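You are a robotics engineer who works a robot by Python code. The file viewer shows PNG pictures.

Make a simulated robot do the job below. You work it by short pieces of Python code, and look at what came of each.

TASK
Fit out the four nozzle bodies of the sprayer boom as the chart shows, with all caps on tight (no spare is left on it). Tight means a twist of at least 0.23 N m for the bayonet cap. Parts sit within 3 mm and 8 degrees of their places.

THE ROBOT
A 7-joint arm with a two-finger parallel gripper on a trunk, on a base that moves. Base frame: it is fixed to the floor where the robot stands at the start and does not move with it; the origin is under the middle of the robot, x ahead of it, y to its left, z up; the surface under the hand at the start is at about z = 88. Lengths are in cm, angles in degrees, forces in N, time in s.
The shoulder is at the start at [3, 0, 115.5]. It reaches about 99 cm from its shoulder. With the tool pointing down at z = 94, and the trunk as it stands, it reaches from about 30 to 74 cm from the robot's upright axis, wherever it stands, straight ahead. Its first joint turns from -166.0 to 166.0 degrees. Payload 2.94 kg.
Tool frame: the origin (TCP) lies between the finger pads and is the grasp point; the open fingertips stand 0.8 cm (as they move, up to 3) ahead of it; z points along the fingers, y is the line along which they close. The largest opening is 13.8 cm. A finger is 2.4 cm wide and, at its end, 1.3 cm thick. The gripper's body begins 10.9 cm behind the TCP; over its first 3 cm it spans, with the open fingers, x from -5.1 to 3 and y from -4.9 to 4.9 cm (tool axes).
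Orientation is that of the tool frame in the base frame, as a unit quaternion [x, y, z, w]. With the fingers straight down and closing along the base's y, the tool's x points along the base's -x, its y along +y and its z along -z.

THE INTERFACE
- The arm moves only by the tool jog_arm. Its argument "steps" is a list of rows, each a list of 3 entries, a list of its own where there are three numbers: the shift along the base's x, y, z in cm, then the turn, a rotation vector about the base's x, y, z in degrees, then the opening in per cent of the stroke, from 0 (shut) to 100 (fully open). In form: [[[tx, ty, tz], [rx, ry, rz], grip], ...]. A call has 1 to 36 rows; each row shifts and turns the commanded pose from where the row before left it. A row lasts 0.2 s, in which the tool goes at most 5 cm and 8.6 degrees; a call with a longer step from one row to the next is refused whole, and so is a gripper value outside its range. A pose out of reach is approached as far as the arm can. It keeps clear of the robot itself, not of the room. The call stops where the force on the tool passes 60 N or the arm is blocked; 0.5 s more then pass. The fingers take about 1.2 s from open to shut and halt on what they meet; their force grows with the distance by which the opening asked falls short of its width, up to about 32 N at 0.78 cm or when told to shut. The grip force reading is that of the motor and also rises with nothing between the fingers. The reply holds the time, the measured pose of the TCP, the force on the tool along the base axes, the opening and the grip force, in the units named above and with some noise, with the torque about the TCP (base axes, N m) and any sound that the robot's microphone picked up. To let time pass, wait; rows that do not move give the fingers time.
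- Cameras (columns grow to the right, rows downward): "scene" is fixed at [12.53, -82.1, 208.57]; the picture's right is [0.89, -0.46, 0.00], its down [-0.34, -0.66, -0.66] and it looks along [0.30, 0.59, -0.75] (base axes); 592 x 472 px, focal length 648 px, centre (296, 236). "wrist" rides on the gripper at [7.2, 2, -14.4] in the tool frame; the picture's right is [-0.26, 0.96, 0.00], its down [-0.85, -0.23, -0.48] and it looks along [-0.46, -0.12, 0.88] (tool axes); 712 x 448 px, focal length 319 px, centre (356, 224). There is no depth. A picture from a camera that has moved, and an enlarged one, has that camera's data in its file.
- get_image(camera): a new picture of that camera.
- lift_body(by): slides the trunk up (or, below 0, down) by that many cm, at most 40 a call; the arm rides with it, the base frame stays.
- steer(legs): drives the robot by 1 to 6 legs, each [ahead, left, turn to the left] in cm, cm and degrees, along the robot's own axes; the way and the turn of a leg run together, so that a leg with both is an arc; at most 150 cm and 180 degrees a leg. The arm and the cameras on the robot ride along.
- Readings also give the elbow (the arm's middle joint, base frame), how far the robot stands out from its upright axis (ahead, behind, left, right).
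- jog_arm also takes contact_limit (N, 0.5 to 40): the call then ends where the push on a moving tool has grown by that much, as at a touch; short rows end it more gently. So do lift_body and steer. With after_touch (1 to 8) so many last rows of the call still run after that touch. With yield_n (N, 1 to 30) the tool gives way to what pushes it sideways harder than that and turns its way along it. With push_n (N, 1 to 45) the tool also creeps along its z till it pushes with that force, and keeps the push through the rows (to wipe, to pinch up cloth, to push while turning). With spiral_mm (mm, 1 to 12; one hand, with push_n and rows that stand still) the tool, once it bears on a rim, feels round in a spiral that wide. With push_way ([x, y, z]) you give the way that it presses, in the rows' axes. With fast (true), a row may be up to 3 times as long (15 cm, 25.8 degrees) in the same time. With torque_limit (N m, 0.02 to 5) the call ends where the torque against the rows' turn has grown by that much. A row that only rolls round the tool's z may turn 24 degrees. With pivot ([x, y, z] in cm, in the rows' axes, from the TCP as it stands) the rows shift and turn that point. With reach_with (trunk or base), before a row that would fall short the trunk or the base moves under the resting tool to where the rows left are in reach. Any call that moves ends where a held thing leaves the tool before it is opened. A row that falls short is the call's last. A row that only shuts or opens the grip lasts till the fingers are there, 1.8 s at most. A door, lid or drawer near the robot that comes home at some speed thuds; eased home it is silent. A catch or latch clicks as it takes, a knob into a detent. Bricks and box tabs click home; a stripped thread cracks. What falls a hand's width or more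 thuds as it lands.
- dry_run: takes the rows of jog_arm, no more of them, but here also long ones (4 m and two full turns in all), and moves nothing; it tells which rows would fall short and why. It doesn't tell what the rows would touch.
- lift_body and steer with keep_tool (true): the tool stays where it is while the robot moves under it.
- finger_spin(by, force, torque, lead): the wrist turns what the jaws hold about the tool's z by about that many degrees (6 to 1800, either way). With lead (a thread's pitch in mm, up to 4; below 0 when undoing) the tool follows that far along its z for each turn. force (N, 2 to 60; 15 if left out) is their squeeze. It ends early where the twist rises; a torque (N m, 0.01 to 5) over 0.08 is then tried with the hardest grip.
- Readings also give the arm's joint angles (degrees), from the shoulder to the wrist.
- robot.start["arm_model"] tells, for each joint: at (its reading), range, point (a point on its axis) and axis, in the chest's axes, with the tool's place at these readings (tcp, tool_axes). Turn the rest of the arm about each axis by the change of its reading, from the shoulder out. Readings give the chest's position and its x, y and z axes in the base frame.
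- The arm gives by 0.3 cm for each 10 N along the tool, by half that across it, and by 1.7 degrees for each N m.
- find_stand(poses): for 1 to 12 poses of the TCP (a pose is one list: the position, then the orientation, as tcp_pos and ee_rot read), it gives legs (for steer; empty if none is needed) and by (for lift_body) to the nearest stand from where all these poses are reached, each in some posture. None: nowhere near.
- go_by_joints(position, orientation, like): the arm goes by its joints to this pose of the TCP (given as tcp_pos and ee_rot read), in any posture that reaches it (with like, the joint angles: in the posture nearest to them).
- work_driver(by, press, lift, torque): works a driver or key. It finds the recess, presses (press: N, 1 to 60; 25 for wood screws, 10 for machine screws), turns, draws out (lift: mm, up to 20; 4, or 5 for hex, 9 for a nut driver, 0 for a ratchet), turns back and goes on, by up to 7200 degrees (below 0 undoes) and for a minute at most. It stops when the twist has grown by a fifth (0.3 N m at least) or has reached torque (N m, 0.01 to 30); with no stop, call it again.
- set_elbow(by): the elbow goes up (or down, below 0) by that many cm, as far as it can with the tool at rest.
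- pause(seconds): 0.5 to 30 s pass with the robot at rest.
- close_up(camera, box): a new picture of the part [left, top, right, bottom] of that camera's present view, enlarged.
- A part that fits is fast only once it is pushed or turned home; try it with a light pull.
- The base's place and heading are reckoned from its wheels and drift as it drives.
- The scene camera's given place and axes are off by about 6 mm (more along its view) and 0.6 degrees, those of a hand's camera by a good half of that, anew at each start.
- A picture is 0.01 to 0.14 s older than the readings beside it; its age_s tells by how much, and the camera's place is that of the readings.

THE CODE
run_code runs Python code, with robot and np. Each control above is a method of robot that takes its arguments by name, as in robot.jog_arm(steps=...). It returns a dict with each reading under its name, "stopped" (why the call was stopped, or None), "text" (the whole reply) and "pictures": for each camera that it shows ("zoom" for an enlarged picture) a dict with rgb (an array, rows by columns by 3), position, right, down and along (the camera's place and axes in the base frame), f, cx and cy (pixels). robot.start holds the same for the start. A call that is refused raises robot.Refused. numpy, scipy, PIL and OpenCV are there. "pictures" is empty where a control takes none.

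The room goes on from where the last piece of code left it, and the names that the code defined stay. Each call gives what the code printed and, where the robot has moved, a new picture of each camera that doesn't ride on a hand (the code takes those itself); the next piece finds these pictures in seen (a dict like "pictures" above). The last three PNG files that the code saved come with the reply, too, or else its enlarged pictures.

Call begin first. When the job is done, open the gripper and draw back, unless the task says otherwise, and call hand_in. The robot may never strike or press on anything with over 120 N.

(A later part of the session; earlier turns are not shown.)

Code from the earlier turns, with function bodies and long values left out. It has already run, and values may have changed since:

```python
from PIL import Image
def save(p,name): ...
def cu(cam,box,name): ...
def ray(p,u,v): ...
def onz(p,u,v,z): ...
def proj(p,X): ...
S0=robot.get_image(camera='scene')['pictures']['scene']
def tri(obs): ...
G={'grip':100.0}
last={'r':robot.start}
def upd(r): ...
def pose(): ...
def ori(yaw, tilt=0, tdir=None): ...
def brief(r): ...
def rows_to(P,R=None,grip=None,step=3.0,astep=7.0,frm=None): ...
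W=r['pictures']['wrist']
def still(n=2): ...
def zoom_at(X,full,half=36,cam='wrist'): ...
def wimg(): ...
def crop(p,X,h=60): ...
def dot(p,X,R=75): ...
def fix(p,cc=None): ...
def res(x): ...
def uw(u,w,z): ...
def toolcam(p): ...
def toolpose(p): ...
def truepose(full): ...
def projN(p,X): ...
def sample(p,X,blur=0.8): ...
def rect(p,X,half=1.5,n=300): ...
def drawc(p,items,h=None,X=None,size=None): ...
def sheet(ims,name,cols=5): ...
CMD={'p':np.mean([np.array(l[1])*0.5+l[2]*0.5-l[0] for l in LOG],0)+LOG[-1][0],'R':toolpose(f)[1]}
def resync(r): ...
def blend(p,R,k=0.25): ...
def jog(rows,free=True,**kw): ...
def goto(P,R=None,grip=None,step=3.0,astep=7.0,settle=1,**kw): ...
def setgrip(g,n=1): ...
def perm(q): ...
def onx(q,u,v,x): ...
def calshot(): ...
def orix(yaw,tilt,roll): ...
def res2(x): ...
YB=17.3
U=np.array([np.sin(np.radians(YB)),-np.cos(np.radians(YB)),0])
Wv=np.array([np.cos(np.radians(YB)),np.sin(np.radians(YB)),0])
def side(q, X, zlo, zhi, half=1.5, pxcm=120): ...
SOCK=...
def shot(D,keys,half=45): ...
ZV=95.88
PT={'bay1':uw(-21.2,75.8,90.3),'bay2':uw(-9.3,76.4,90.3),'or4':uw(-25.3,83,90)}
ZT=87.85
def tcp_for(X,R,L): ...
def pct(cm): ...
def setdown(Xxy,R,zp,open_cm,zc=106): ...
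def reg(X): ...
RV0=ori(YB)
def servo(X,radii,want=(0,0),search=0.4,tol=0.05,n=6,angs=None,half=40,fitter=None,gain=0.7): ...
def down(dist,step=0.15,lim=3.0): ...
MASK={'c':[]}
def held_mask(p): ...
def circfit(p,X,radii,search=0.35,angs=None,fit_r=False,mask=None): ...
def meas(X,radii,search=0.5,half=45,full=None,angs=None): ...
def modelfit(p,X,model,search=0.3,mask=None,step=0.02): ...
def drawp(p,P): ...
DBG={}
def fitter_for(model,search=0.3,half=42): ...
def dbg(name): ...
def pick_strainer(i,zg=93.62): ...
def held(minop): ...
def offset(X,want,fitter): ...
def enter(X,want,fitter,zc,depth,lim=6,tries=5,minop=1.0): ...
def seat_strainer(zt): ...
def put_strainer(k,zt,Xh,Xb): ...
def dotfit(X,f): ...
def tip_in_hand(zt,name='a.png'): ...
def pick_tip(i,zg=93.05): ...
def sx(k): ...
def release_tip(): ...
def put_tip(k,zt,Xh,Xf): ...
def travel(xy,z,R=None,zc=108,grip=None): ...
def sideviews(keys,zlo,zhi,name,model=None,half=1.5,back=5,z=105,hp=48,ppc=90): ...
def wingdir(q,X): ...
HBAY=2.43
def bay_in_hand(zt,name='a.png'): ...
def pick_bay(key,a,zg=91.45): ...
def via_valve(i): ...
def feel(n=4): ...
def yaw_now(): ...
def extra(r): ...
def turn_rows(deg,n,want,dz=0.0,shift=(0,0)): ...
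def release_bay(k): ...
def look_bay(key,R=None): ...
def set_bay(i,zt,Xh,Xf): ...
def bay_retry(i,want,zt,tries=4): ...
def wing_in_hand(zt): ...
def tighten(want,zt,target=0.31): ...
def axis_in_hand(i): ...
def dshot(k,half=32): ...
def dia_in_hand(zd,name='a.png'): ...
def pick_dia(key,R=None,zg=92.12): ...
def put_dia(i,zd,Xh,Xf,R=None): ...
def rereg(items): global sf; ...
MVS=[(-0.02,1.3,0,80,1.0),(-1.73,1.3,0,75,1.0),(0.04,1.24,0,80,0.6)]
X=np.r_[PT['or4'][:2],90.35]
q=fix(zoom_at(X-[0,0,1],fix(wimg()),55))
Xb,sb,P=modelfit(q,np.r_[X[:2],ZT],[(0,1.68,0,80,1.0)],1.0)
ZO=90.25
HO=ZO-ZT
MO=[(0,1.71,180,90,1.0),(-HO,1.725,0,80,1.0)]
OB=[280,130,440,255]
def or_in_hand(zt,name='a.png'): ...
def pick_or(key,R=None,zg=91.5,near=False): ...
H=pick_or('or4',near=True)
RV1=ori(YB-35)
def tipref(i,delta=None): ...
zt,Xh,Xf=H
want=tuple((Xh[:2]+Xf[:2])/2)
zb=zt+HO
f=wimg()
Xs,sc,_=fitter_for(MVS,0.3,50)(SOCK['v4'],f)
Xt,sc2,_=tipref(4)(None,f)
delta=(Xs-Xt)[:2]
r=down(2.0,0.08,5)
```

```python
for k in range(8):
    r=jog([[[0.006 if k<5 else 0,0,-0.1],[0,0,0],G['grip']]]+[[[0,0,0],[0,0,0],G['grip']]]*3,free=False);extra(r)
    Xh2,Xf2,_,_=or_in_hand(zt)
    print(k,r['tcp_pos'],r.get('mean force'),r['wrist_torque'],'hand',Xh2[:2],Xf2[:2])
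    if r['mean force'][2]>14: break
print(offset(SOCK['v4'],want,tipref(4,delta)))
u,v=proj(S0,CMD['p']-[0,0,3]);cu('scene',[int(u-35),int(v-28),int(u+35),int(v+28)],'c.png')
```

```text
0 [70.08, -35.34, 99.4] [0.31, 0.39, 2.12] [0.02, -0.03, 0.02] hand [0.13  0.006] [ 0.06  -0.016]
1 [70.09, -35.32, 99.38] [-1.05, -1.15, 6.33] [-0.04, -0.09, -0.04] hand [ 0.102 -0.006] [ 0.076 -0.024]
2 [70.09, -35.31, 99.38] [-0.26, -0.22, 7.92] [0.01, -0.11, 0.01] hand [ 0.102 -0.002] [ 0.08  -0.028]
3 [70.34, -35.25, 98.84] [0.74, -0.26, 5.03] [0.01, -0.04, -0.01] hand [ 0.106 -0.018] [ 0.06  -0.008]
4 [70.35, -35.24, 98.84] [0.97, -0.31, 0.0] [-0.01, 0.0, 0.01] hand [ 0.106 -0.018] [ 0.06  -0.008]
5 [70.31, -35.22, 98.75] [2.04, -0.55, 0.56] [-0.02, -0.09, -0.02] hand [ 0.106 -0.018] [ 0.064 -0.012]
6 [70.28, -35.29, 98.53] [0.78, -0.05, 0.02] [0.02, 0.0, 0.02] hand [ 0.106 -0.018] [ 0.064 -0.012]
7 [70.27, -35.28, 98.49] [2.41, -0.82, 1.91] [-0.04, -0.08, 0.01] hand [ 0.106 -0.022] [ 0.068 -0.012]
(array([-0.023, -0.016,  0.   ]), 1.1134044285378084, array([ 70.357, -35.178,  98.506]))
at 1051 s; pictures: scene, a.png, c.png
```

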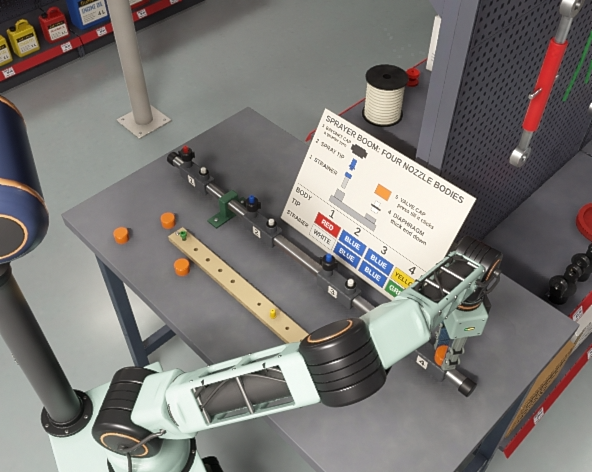

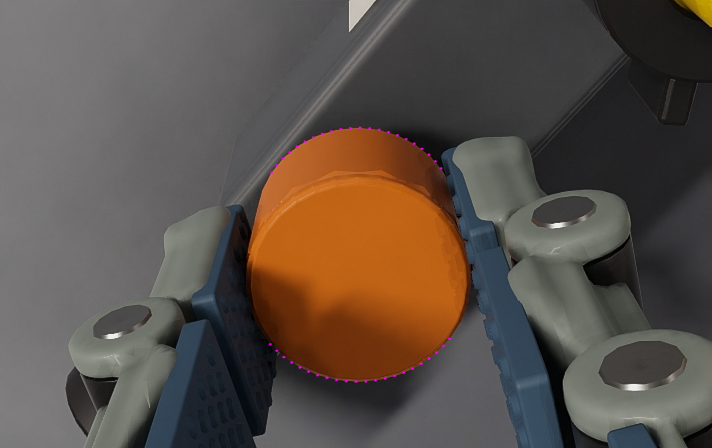

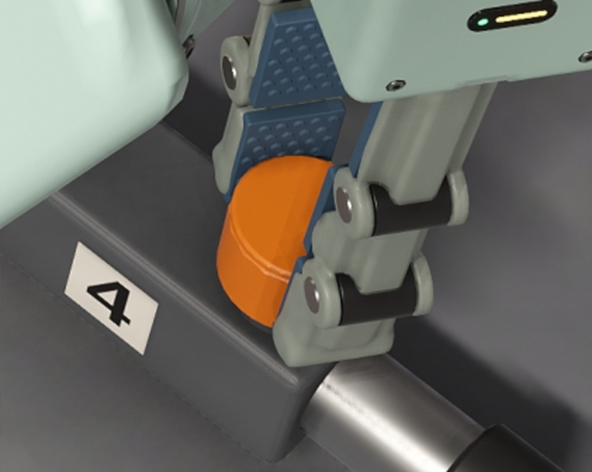

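```python
for k in range(12):
    F=last['r'].get('mean force',[0,0,0])
    r=jog([[[float(np.clip(F[0]*0.005,-.02,.02)),float(np.clip(F[1]*0.005,-.02,.02)),-0.1],[0,0,0],G['grip']]]+[[[0,0,0],[0,0,0],G['grip']]]*3,free=False);extra(r)
    Xh2,Xf2,_,_=or_in_hand(zt)
    print(k,r['tcp_pos'],r.get('mean force'),r['wrist_torque'],'hand',Xh2[:2],Xf2[:2])
    if r['mean force'][2]>20 or 'click' in r['text'] or abs(Xf2[0]-Xf[0])>0.12: break
```

```text
0 [70.28, -35.27, 98.49] [0.21, -1.85, 4.43] [-0.02, 0.03, 0.0] hand [ 0.106 -0.018] [ 0.064 -0.008]
1 [70.29, -35.27, 98.48] [0.72, -0.9, 6.2] [0.04, 0.01, 0.0] hand [ 0.106 -0.022] [ 0.072 -0.016]
2 [70.3, -35.25, 98.48] [-0.17, -1.98, 8.13] [-0.07, 0.03, -0.02] hand [ 0.106 -0.018] [ 0.072 -0.02 ]
3 [70.3, -35.25, 98.48] [-0.02, -0.81, 7.95] [-0.04, -0.01, -0.03] hand [ 0.106 -0.022] [ 0.064 -0.008]
4 [70.3, -35.25, 98.48] [0.33, -0.91, 7.71] [-0.02, -0.03, 0.0] hand [ 0.106 -0.022] [ 0.064 -0.008]
5 [70.27, -35.18, 98.51] [1.75, -1.0, 9.7] [-0.04, -0.04, -0.01] hand [ 0.106 -0.022] [ 0.072 -0.02 ]
   >> ['heard: snap']
6 [70.29, -35.2, 98.52] [0.3, -0.89, 13.25] [0.07, 0.07, -0.02] hand [ 0.09  -0.022] [ 0.072 -0.024]
7 [70.29, -35.2, 98.52] [0.48, -1.12, 13.31] [0.07, 0.07, -0.03] hand [ 0.09  -0.022] [ 0.072 -0.02 ]
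8 [70.29, -35.2, 98.52] [-0.55, -1.43, 17.46] [0.02, 0.07, 0.0] hand [ 0.086 -0.018] [ 0.072 -0.024]
9 [70.28, -35.2, 98.52] [-0.58, -0.97, 19.42] [0.0, 0.11, -0.05] hand [ 0.086 -0.022] [ 0.06  -0.008]
10 [70.28, -35.2, 98.52] [0.4, 0.12, 18.57] [-0.04, 0.12, -0.06] hand [ 0.082 -0.022] [ 0.056 -0.016]
11 [70.28, -35.2, 98.52] [0.09, 0.14, 20.75] [0.02, 0.06, -0.03] hand [ 0.078 -0.022] [ 0.056 -0.012]
at 1062 s; pictures: scene, a.png
```

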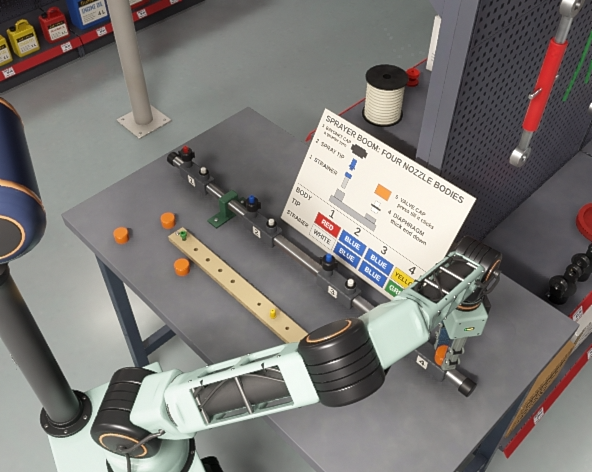

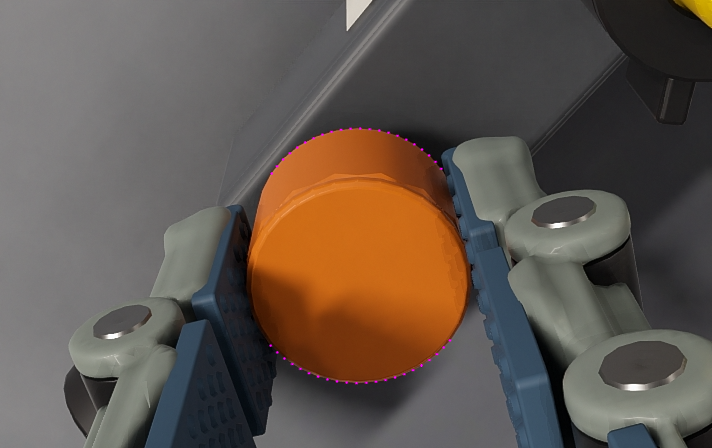

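```python
def zstep(dz):
    r=jog([[[0,0,float(dz)],[0,0,0],G['grip']]]+[[[0,0,0],[0,0,0],G['grip']]]*3,free=False);extra(r);return r,r['mean force'][2]
def pull_and_release():
    F=last['r']['mean force'][2];log=[]
    for k in range(25):
        r,F=zstep(0.25 if F>9 else (0.12 if F>3 else 0.06));log.append((r['tcp_pos'][2],F))
        if F<-2.2: break
    print('  pull',log);fast=F<-2.2;log=[]
    for k in range(14):
        r,F=zstep(-0.12);log.append((r['tcp_pos'][2],F))
        if F>12.5: break
    print('  press',log)
    for k in range(12):
        r,F=zstep(0.2 if F>6 else 0.1)
        if F<2.5: break
    r=setgrip(pct(4.3),2);extra(r);resync(r);MASK['c']=[]
    r=goto(CMD['p']+[0,0,2.5],step=0.8,contact_limit=5);assert not r['stopped']
    r=goto(CMD['p']+[0,0,3.0],step=1.5)
    cu('wrist',[270,110,450,230],'c.png');return fast
print(pull_and_release())
```

```text
pull [(98.52, 18.57), (98.52, 13.55), (98.52, 9.68), (98.64, 4.95), (98.64, 2.47), (98.64, 2.31), (98.63, 0.69), (98.64, -2.32)]
  press [(98.64, -0.28), (98.63, 2.45), (98.63, 4.03), (98.63, 6.37), (98.63, 7.98), (98.63, 11.91), (98.63, 13.61)]
True
at 1082 s; pictures: scene, c.png
```

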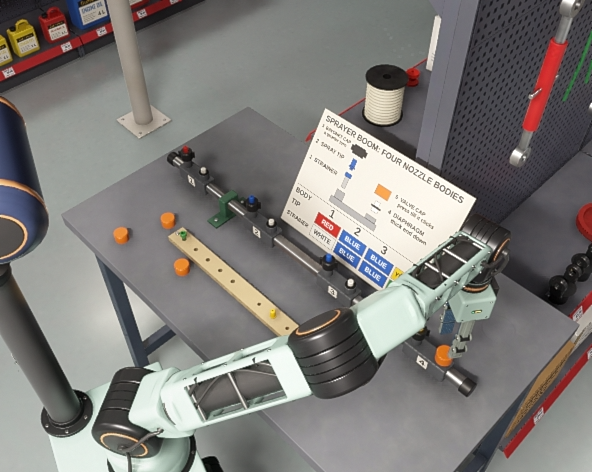

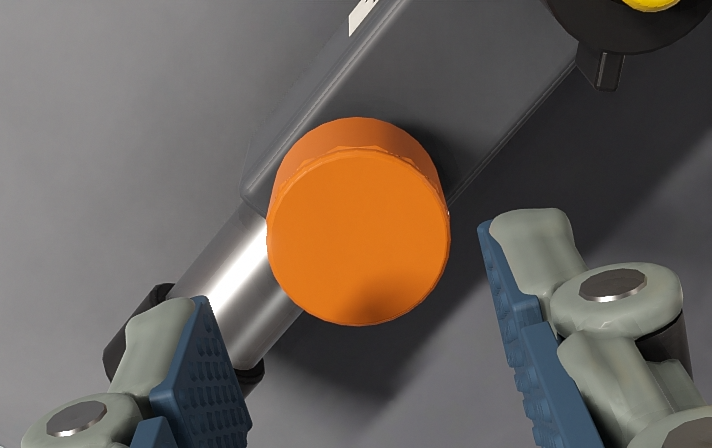

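```python
def put_or(i,zt,Xh,Xf):
    k='v%d'%i;want=tuple((Xh[:2]+2*Xf[:2])/3);zb=zt+HO
    travel(SOCK[k],99.5+zb,RV1,zc=108);held(3.1)
    servo(SOCK[k],None,want,tol=0.08,n=4,fitter=fitter_for(MVS,0.35,50));dbg('b.png')
    f=wimg();Xs,sc,_=fitter_for(MVS,0.3,50)(SOCK[k],f);Xt,sc2,_=tipref(i)(None,f);delta=(Xs-Xt)[:2];print('  delta',delta@U[:2],delta@Wv[:2],sc,sc2)
    assert abs(delta@U[:2]-6.6)<0.2 and abs(delta@Wv[:2])<0.2
    ft=tipref(i,delta)
    r=down(CMD['p'][2]-(96.65+zb),0.25,3);assert not r['stopped']
    servo(SOCK[k],None,want,tol=0.045,n=5,fitter=ft)
    for t in range(5):
        r=down(CMD['p'][2]-(94.5+zb),0.08,6);extra(r) if 'heard' in r['text'] else None
        d,sc,p=offset(SOCK[k],want,ft);h=(r['tcp_pos'][2]+p[2])/2-zb
        print('  bottom at',round(h,2),'off',d[:2],r['contact_force'])
        if h<95.25: break
        g=G['grip'];jog([[[0,0,0.25],[0,0,0],g],[list(map(float,d*0.9)),[0,0,0],g],[[0,0,0],[0,0,0],g]])
        servo(SOCK[k],None,want,tol=0.06,n=2,fitter=ft)
    else: return False
    snap=False;F=np.zeros(3)
    for k_ in range(16):
        r=jog([[[float(np.clip(F[0]*0.005,-.02,.02)),float(np.clip(F[1]*0.005,-.02,.02)),-0.12],[0,0,0],G['grip']]]+[[[0,0,0],[0,0,0],G['grip']]]*3,free=False);extra(r)
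        F=np.array(r['mean force']);print('   ',r['tcp_pos'][2],F);snap|='snap' in r['text']
        if F[2]>19 or (snap and F[2]>14): break
    print(or_in_hand(zt))
    if not snap: return False
    return pull_and_release()
PT['or3']=onz(fix(W),447,49,ZO)+[-0.1,0.3,0];print(PT['or3'],PT['or3']@U,PT['or3']@Wv)
goto(np.r_[CMD['p'][:2],108]);goto(uw(30,48,108),RV0)
r=upd(robot.set_elbow(by=12));print(r['elbow'],r['joint angles'])
H=pick_or('or3');ok=put_or(3,*H);print(ok)
```

```text
[33.125 15.282 90.25 ] -4.740394758836537 36.171262649660775
[27.51, -31.94, 148.91] [17.1, 20.3, 45.7, 104.5, -16.5, 62.0, 17.3]
 servo (0.13 0.22|0.93) (0.04 0.14|0.99) (0.04 0.04|1.01)
 servo (0.07 0.01|0.97) (0.06 -0.01|0.93) (0.00 -0.15|1.04) (0.01 -0.00|1.04)
t 1096.8 p [33.25, 15.39, 91.52] rv [ 0.4  0.3 17.2] F [-0.2, 0.0, 0.2] T [0.0, 0.02, -0.03] op 3.4 gf 28.7 stop None {}
held [0.03  0.006 1.296] [-0.048 -0.02   3.696] 1.0457879154196306 0.9846595465083327
 servo (0.08 -0.04|0.69) (0.08 -0.04|0.69) (0.01 0.01|0.69)
  delta 6.676584496626785 0.11591509805667731 0.6892663890686651 1.1134044285378084
 servo (0.01 -0.11|1.11) (-0.04 -0.05|1.11) (-0.07 -0.04|1.11) (0.04 -0.08|1.11) (0.00 0.06|1.11) (0.00 0.05|1.11)
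STOPPED stopped in row 17: the force on the tool changed by as much as was asked; the commanded pose now lies on the row's line, as far along as the tool got
  bottom at 95.66 off [0.01  0.051] [0.0, 0.1, 0.5]
 servo (0.01 0.06|1.11) (-0.03 -0.03|1.11)
STOPPED stopped in row 8: the force on the tool changed by as much as was asked; the commanded pose now lies on the row's line, as far along as the tool got
  bottom at 95.63 off [-0.043 -0.086] [0.0, 0.5, 0.8]
 servo (-0.01 0.02|1.11)
STOPPED stopped in row 17: the force on the tool changed by as much as was asked; the commanded pose now lies on the row's line, as far along as the tool got
  bottom at 94.78 off [0.028 0.033] [-0.1, 0.2, 0.6]
    98.46 [-1.97  1.21  2.51]
    98.45 [-1.34  0.32  6.59]
    98.45 [-1.47  0.33  5.99]
   >> ['heard: snap']
    98.46 [-1.42  0.29 10.59]
    98.46 [-1.41  0.17 12.13]
    98.46 [-0.53  0.83 16.2 ]
(array([-0.086, -0.034,  1.296]), array([-0.104, -0.04 ,  3.696]), 1.0166656151814435, 1.1100008415708693)
  pull [(98.46, 9.7), (98.49, 6.3), (98.51, 4.91), (98.52, 2.65), (98.52, -0.05), (98.52, -0.4), (98.52, -2.23)]
  press [(98.52, 0.3), (98.52, 2.08), (98.52, 3.84), (98.52, 5.72), (98.52, 7.64), (98.52, 11.38), (98.52, 13.13)]
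True
at 1147 s; pictures: scene, b.png, a.png, c.png
```

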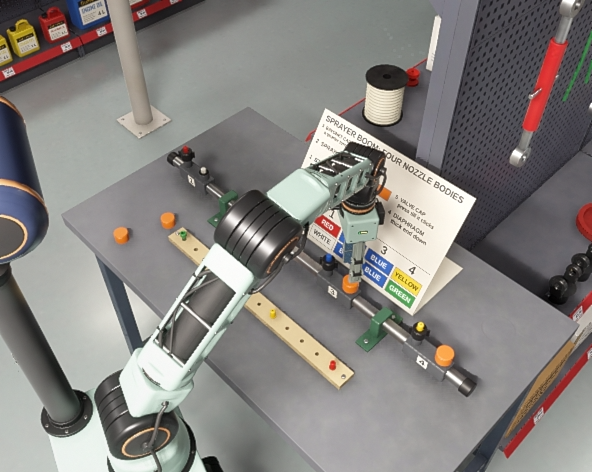

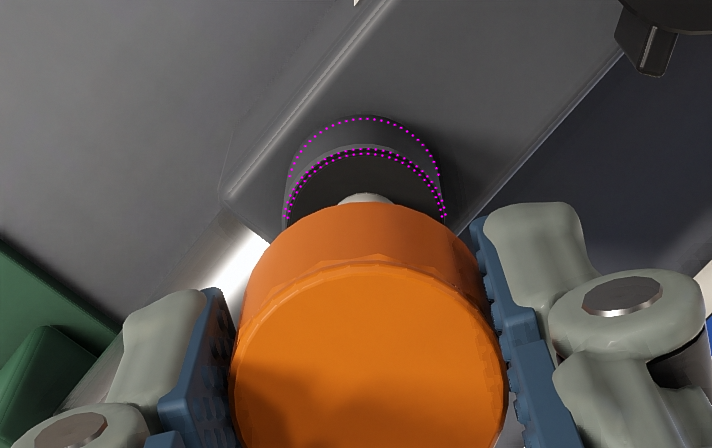

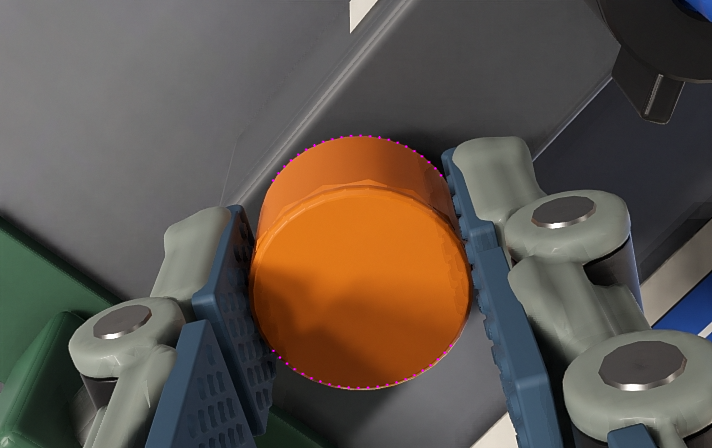

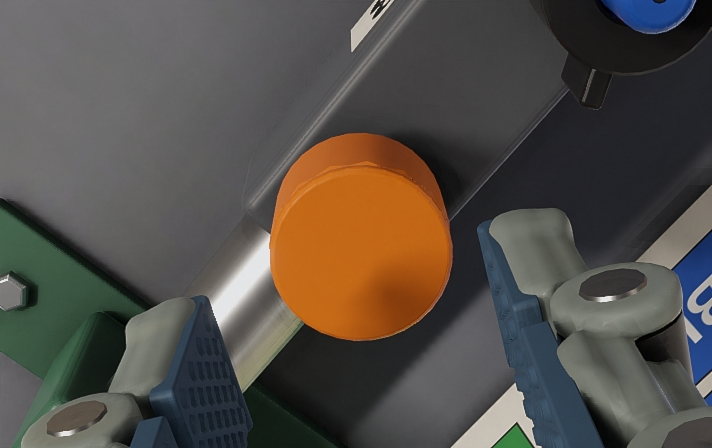

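```python
goto(np.r_[CMD['p'][:2],108]);goto(uw(30,45,112),RV0)
d=-U*23.0
r=upd(robot.steer(legs=[[float(d[0]),float(d[1]),0]]));print(r['text']);resync(r)
r=upd(robot.set_elbow(by=12));print(r['elbow'],r['joint angles'])
IMS=[];rereg(['v2','v1']);sheet(IMS,'b.png',2)
for k in SOCK: SOCK[k]=reg(SOCK[k])
SVW=sideviews(('v1',),93,98.5,'a.png',model=MVS,half=1.8,z=104,hp=45)
goto(np.r_[CMD['p'][:2],108])
goto(uw(-21,40,104),RV0,grip=pct(7),settle=2);f=wimg();save(f,'c.png')
```

```text
time_s: 1152.3
tcp_pos: [44.97, 6.11, 111.98]
ee_rot: [-0.148, 0.989, 0.001, -0.001]
contact_force: [-0.1, 0.0, 0.2]
wrist_torque: [-0.02, 0.04, 0.02]
opening: 4.29
grip_force: 0.1
joint angles: [18.9, 12.2, 44.7, 105.6, -9.2, 66.0, 11.5]
elbow: [15.37, -9.34, 150.31]
trunk travel left (down, up): [-37.7, 7.6]
robot x, y, heading: [2.32, -8.79, -0.1]
stands out: [48.0, 28.3, 28.3, 28.3]
chest position: [2.47, -8.43, 115.77]
chest axes: [[1.0, -0.0049, -0.0001], [0.0049, 1.0, 0.0], [0.0001, 0.0, 1.0]]
[15.42, -9.73, 150.31] [18.9, 12.2, 44.7, 105.6, -9.2, 66.0, 11.5]
v2 [0.048 0.034 0.   ] 0.76
v1 [0.014 0.082 0.   ] 0.76
[0.049 0.021 0.001]
at 1164 s; pictures: scene, b.png, a.png, c.png
```

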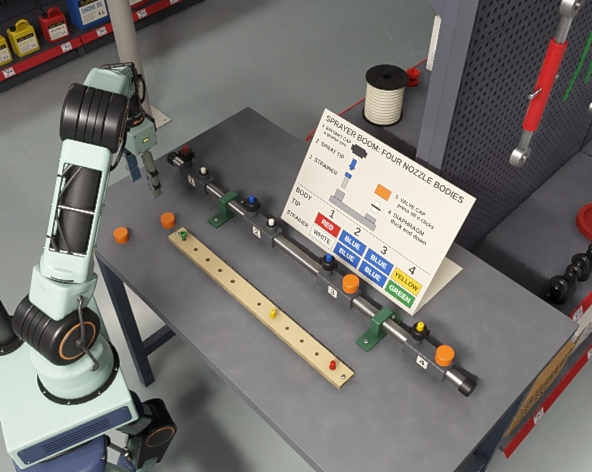

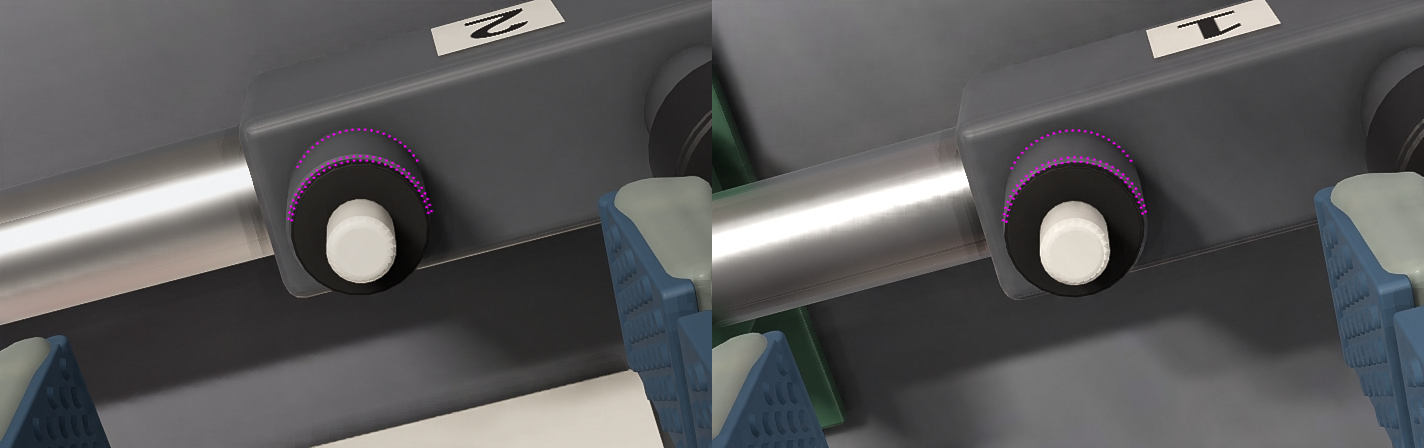

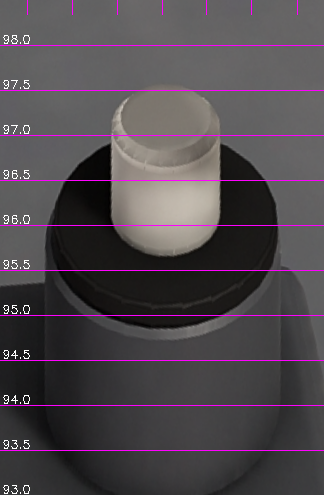

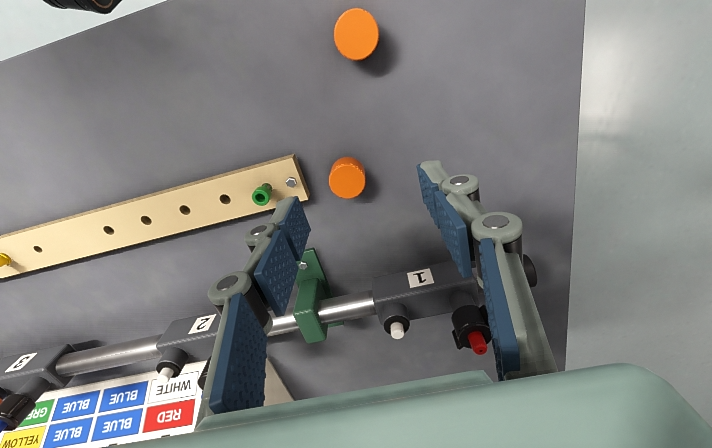

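```python
q=fix(f);PT['or2']=onz(q,347,180,ZO);PT['or1']=onz(q,356,33,ZO);Xe=onz(q,303,178,89.35)
print([(round(x@U,1),round(x@Wv,1)) for x in(PT['or2'],PT['or1'],Xe)])
MVS=[(-0.02,1.3,0,80,0.6),(-1.73,1.3,0,75,1.5),(0.04,1.215,0,80,0.5)]
H=pick_or('or2',ori(YB+55),near=True);ok=put_or(2,*H);print(ok)
```

```text
[(np.float64(-19.2), np.float64(42.8)), (np.float64(-23.1), np.float64(31.6)), (np.float64(-15.0), np.float64(41.8))]
 servo (0.23 -0.05|0.94) (0.02 0.01|1.02)
 servo (0.15 -0.09|0.92) (0.01 0.02|1.02)
t 1171.6 p [35.37, 31.1, 91.66] rv [ 0.2 -0.1 72.3] F [0.1, -0.3, -0.6] T [-0.01, -0.03, 0.02] op 3.39 gf 28.8 stop None {}
held [-0.014  0.002  1.372] [-0.056 -0.02   3.772] 1.097110887253768 0.9730446458253507
 servo (0.40 -0.39|0.81) (-0.56 0.26|0.65) (0.47 -0.29|0.79) (-0.45 0.35|0.64) (0.02 -0.04|0.64)
  delta 6.612205728521508 0.04853086249735071 0.6619834740877959 1.1131325958572378
 servo (-0.10 0.08|1.11) (-0.01 -0.04|1.11)
STOPPED stopped in row 15: the force on the tool changed by as much as was asked; the commanded pose now lies on the row's line, as far along as the tool got
  bottom at 95.87 off [ 0.101 -0.022] [0.1, 0.0, 0.7]
 servo (-0.04 -0.06|1.11) (0.04 0.01|1.11)
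STOPPED stopped in row 18: the force on the tool changed by as much as was asked; the commanded pose now lies on the row's line, as far along as the tool got
  bottom at 95.02 off [0.02  0.042] [0.5, 0.1, -0.2]
    98.8 [ 0.21 -0.02  2.19]
    98.8 [-1.01 -1.04  4.67]
    98.8 [-0.26  0.33  6.73]
    98.79 [-0.24 -0.21  8.53]
   >> ['heard: snap']
    98.8 [-1.04 -0.71 12.88]
    98.8 [-0.28  0.36 14.34]
(array([0.014, 0.006, 1.372]), array([-0.052, -0.02 ,  3.772]), 1.0849561480108434, 1.1021019242061734)
  pull [(98.81, 8.72), (98.83, 6.28), (98.84, 6.04), (98.86, 4.81), (98.86, 2.2), (98.86, 2.4), (98.86, 0.14), (98.74, -2.57)]
  press [(98.74, -0.53), (98.74, 2.17), (98.74, 4.73), (98.74, 7.28), (98.74, 9.97), (98.74, 12.09), (98.74, 14.35)]
True
at 1218 s; pictures: scene, b.png, a.png, c.png
```

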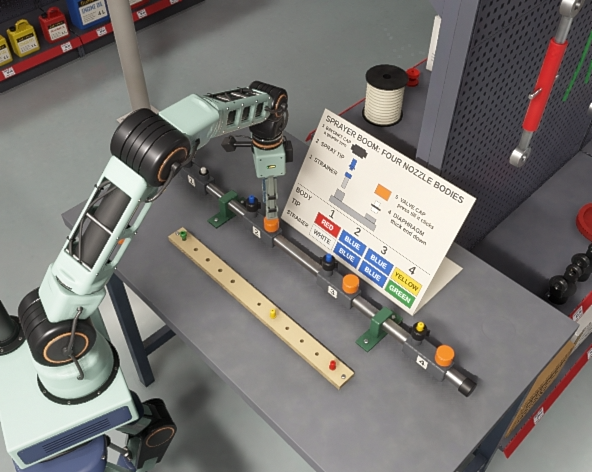

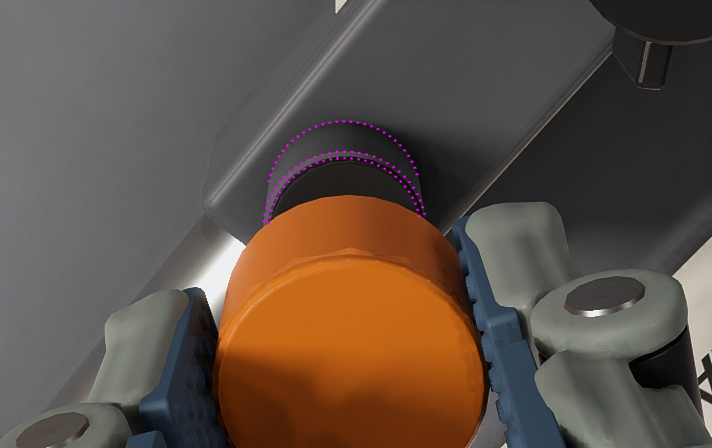

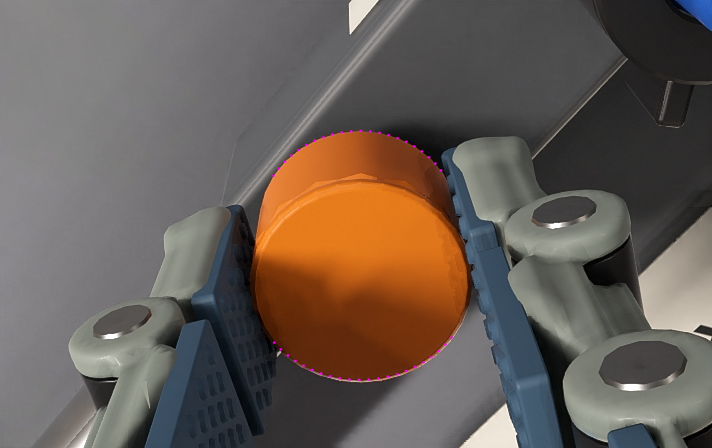

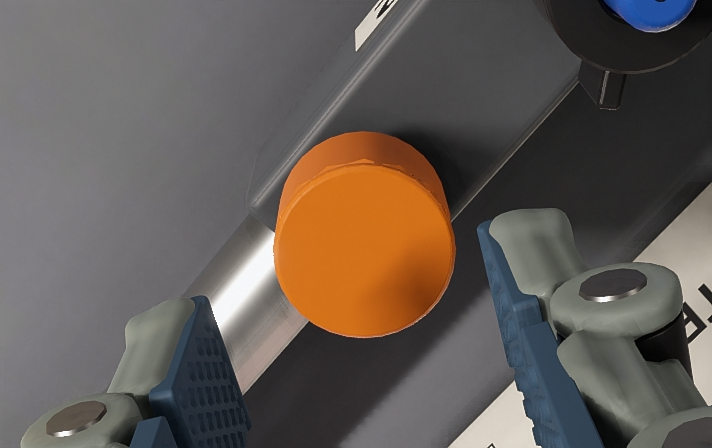

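```python
MVS=[(-0.02,1.3,0,80,1.0),(-1.73,1.3,0,75,1.0),(0.04,1.225,0,80,0.8)]
H=pick_or('or1');ok=put_or(1,*H);print(ok)
```

```text
servo (0.15 0.09|0.95) (0.10 0.04|1.02)
 servo (-0.05 -0.08|0.91) (-0.00 -0.04|0.91)
t 1227.2 p [23.5, 31.52, 91.38] rv [ 0.   0.1 17. ] F [-1.0, -0.5, 1.0] T [-0.03, 0.0, -0.01] op 3.38 gf 29.1 stop None {}
held [0.034 0.018 1.143] [-0.048 -0.024  3.543] 1.0880531409392311 1.0147027220624538
 servo (0.02 -0.29|0.64) (-0.16 -0.11|0.64) (-0.07 0.08|0.64) (-0.02 0.07|0.63)
  delta 6.595489511524083 0.062116446374936414 0.6334925045249282 1.1134044285378084
 servo (0.02 0.10|1.11) (-0.04 0.05|1.11) (-0.05 0.01|1.11) (0.06 -0.01|1.11) (0.03 -0.02|1.11)
STOPPED stopped in row 26: the force on the tool changed by as much as was asked; the commanded pose now lies on the row's line, as far along as the tool got
  bottom at 95.08 off [0.048 0.034] [1.1, 0.0, 0.9]
    98.56 [ 1.56 -0.46  2.46]
    98.55 [ 1.86 -0.28  4.46]
    98.55 [ 1.03 -0.75  7.9 ]
    98.54 [ 0.95 -0.57  9.72]
   >> ['heard: snap']
    98.55 [ 1.16 -0.91 11.49]
    98.55 [ 1.44 -0.84 13.16]
    98.55 [ 1.81  0.4  14.95]
(array([0.034, 0.018, 1.143]), array([-0.044, -0.008,  3.543]), 0.9786510581418711, 1.1126421915939664)
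  pull [(98.55, 10.97), (98.57, 6.48), (98.6, 4.91), (98.6, 2.27), (98.6, 2.46), (98.6, 0.44), (98.61, -1.89), (98.61, -2.06), (98.61, -2.1), (98.61, -3.85)]
  press [(98.61, -2.27), (98.61, -1.03), (98.61, 2.63), (98.61, 4.31), (98.61, 6.36), (98.6, 7.82), (98.6, 8.28), (98.6, 9.88), (98.59, 11.7), (98.59, 14.87)]
True
at 1277 s; pictures: scene, b.png, a.png, c.png
```

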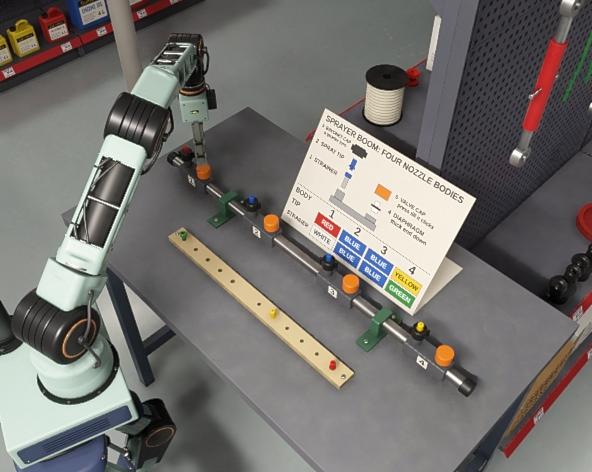

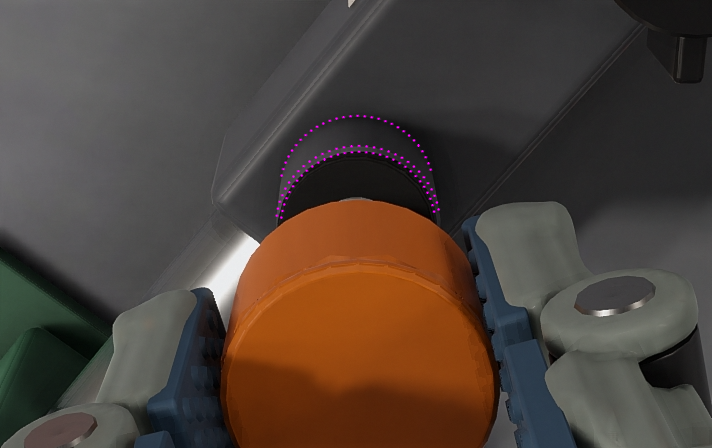

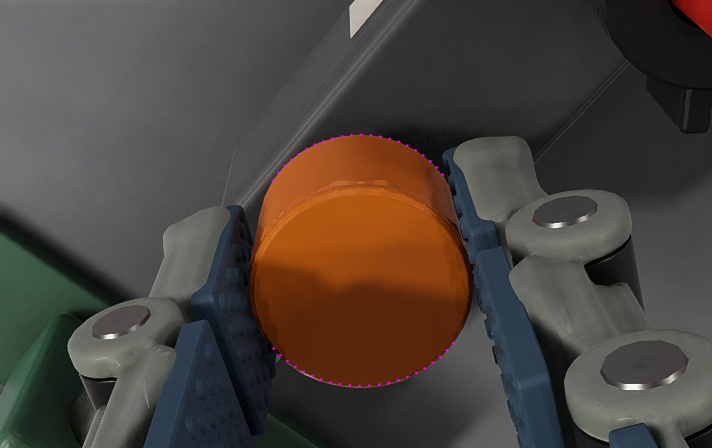

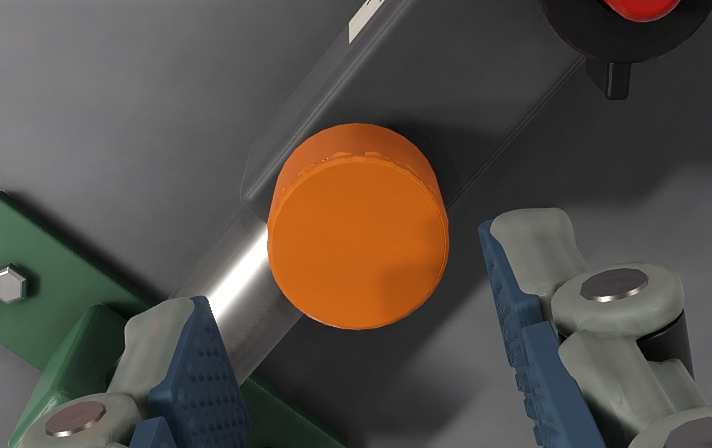

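```python
ims=[];ims2=[]
goto(np.r_[CMD['p'][:2],108])
for i in (1,2,3,4):
    X=(SOCK['n%d'%i]+SOCK['v%d'%i])/2
    travel(X-Wv*7,106,ori(YB,35),zc=108,grip=pct(12))
    f=wimg();z=zoom_at(np.r_[X[:2],97],fix(f),75);q=fix(z)
    ims.append(z['rgb'][::-1,::-1])
    Xt=np.r_[SOCK['n%d'%i][:2],100.5];Xd,sc,_=modelfit(q,Xt,[(0,0.13,0,180,1)],0.4)
    Xh,sc2,_=modelfit(q,np.r_[Xt[:2],98.78],[(0,1.46,180,80,1),(-HBAY,1.47,0,70,1)],0.4)
    Xo,sc3,_=modelfit(q,np.r_[SOCK['v%d'%i][:2],97.4],[(0,1.71,180,80,1),(-HO,1.725,0,70,1)],0.4)
    print(i,'tip',(Xd-Xt)[:2].round(2),'bay',(Xh-Xt)[:2].round(2),'valve cap',(Xo-SOCK['v%d'%i])[:2].round(2),round(sc,2),round(sc2,2),round(sc3,2))
sheet(ims,'a.png',2)
goto(np.r_[CMD['p'][:2],112])
r=goto(uw(8,38,120),RV0,grip=100,settle=4);brief(r)
cu('scene',[150,120,500,420],'b.png')
```

```text
1 tip [-0.03 -0.06] bay [0.38 0.12] valve cap [0.26 0.03] 1.02 0.85 1.08
2 tip [-0.01 -0.1 ] bay [0.32 0.05] valve cap [ 0.23 -0.1 ] 1.0 0.87 1.11
3 tip [0.3  0.42] bay [0.21 0.15] valve cap [0.13 0.01] 0.99 0.94 1.1
4 tip [-0.31 -0.03] bay [0.08 0.13] valve cap [-0.02  0.02] 1.11 0.87 1.01
t 1299.5 p [39.03, 3.65, 120.09] rv [-0.1 -0.2 17.4] F [-0.4, -0.7, 0.5] T [-0.03, 0.02, 0.0] op 13.76 gf 0.0 stop None {}
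at 1300 s; pictures: scene, a.png, b.png
```

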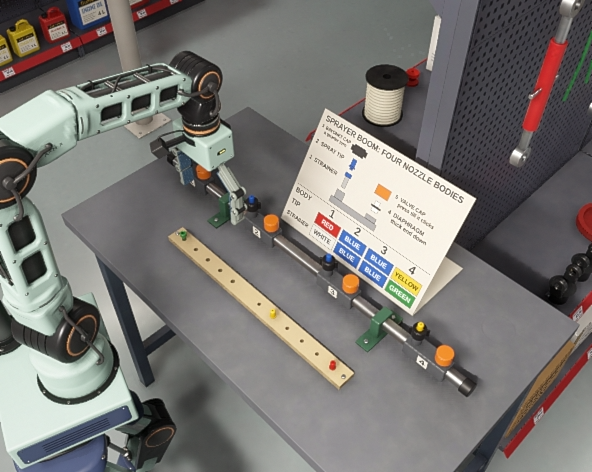

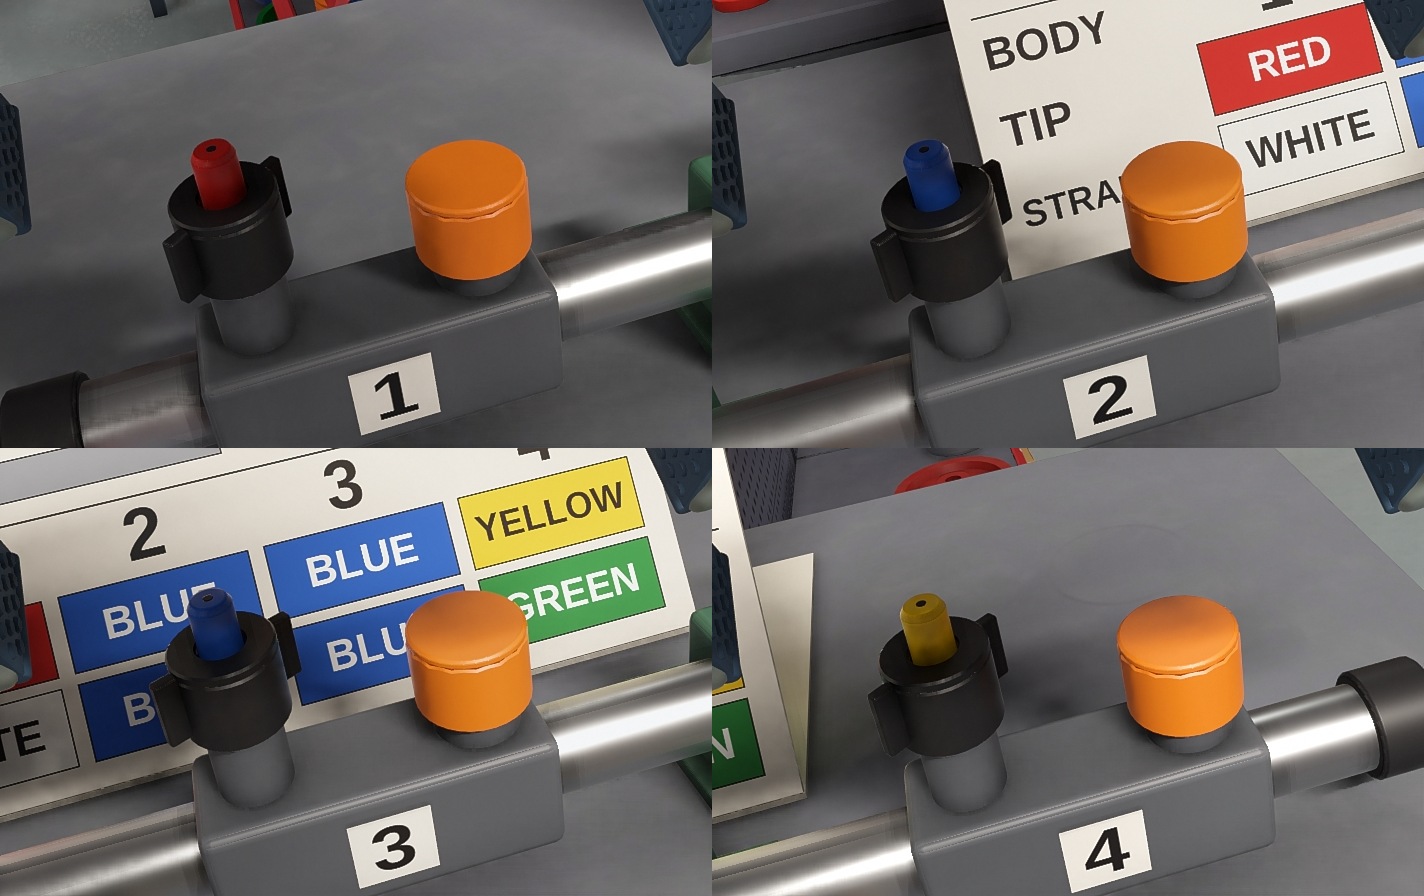

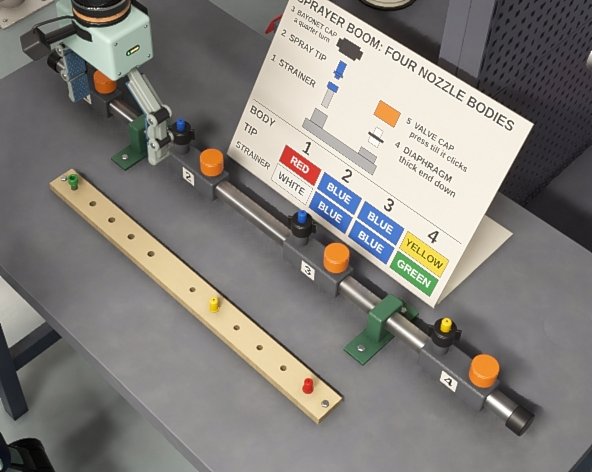

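Request:
hand_in()

```text
Handed in.
```

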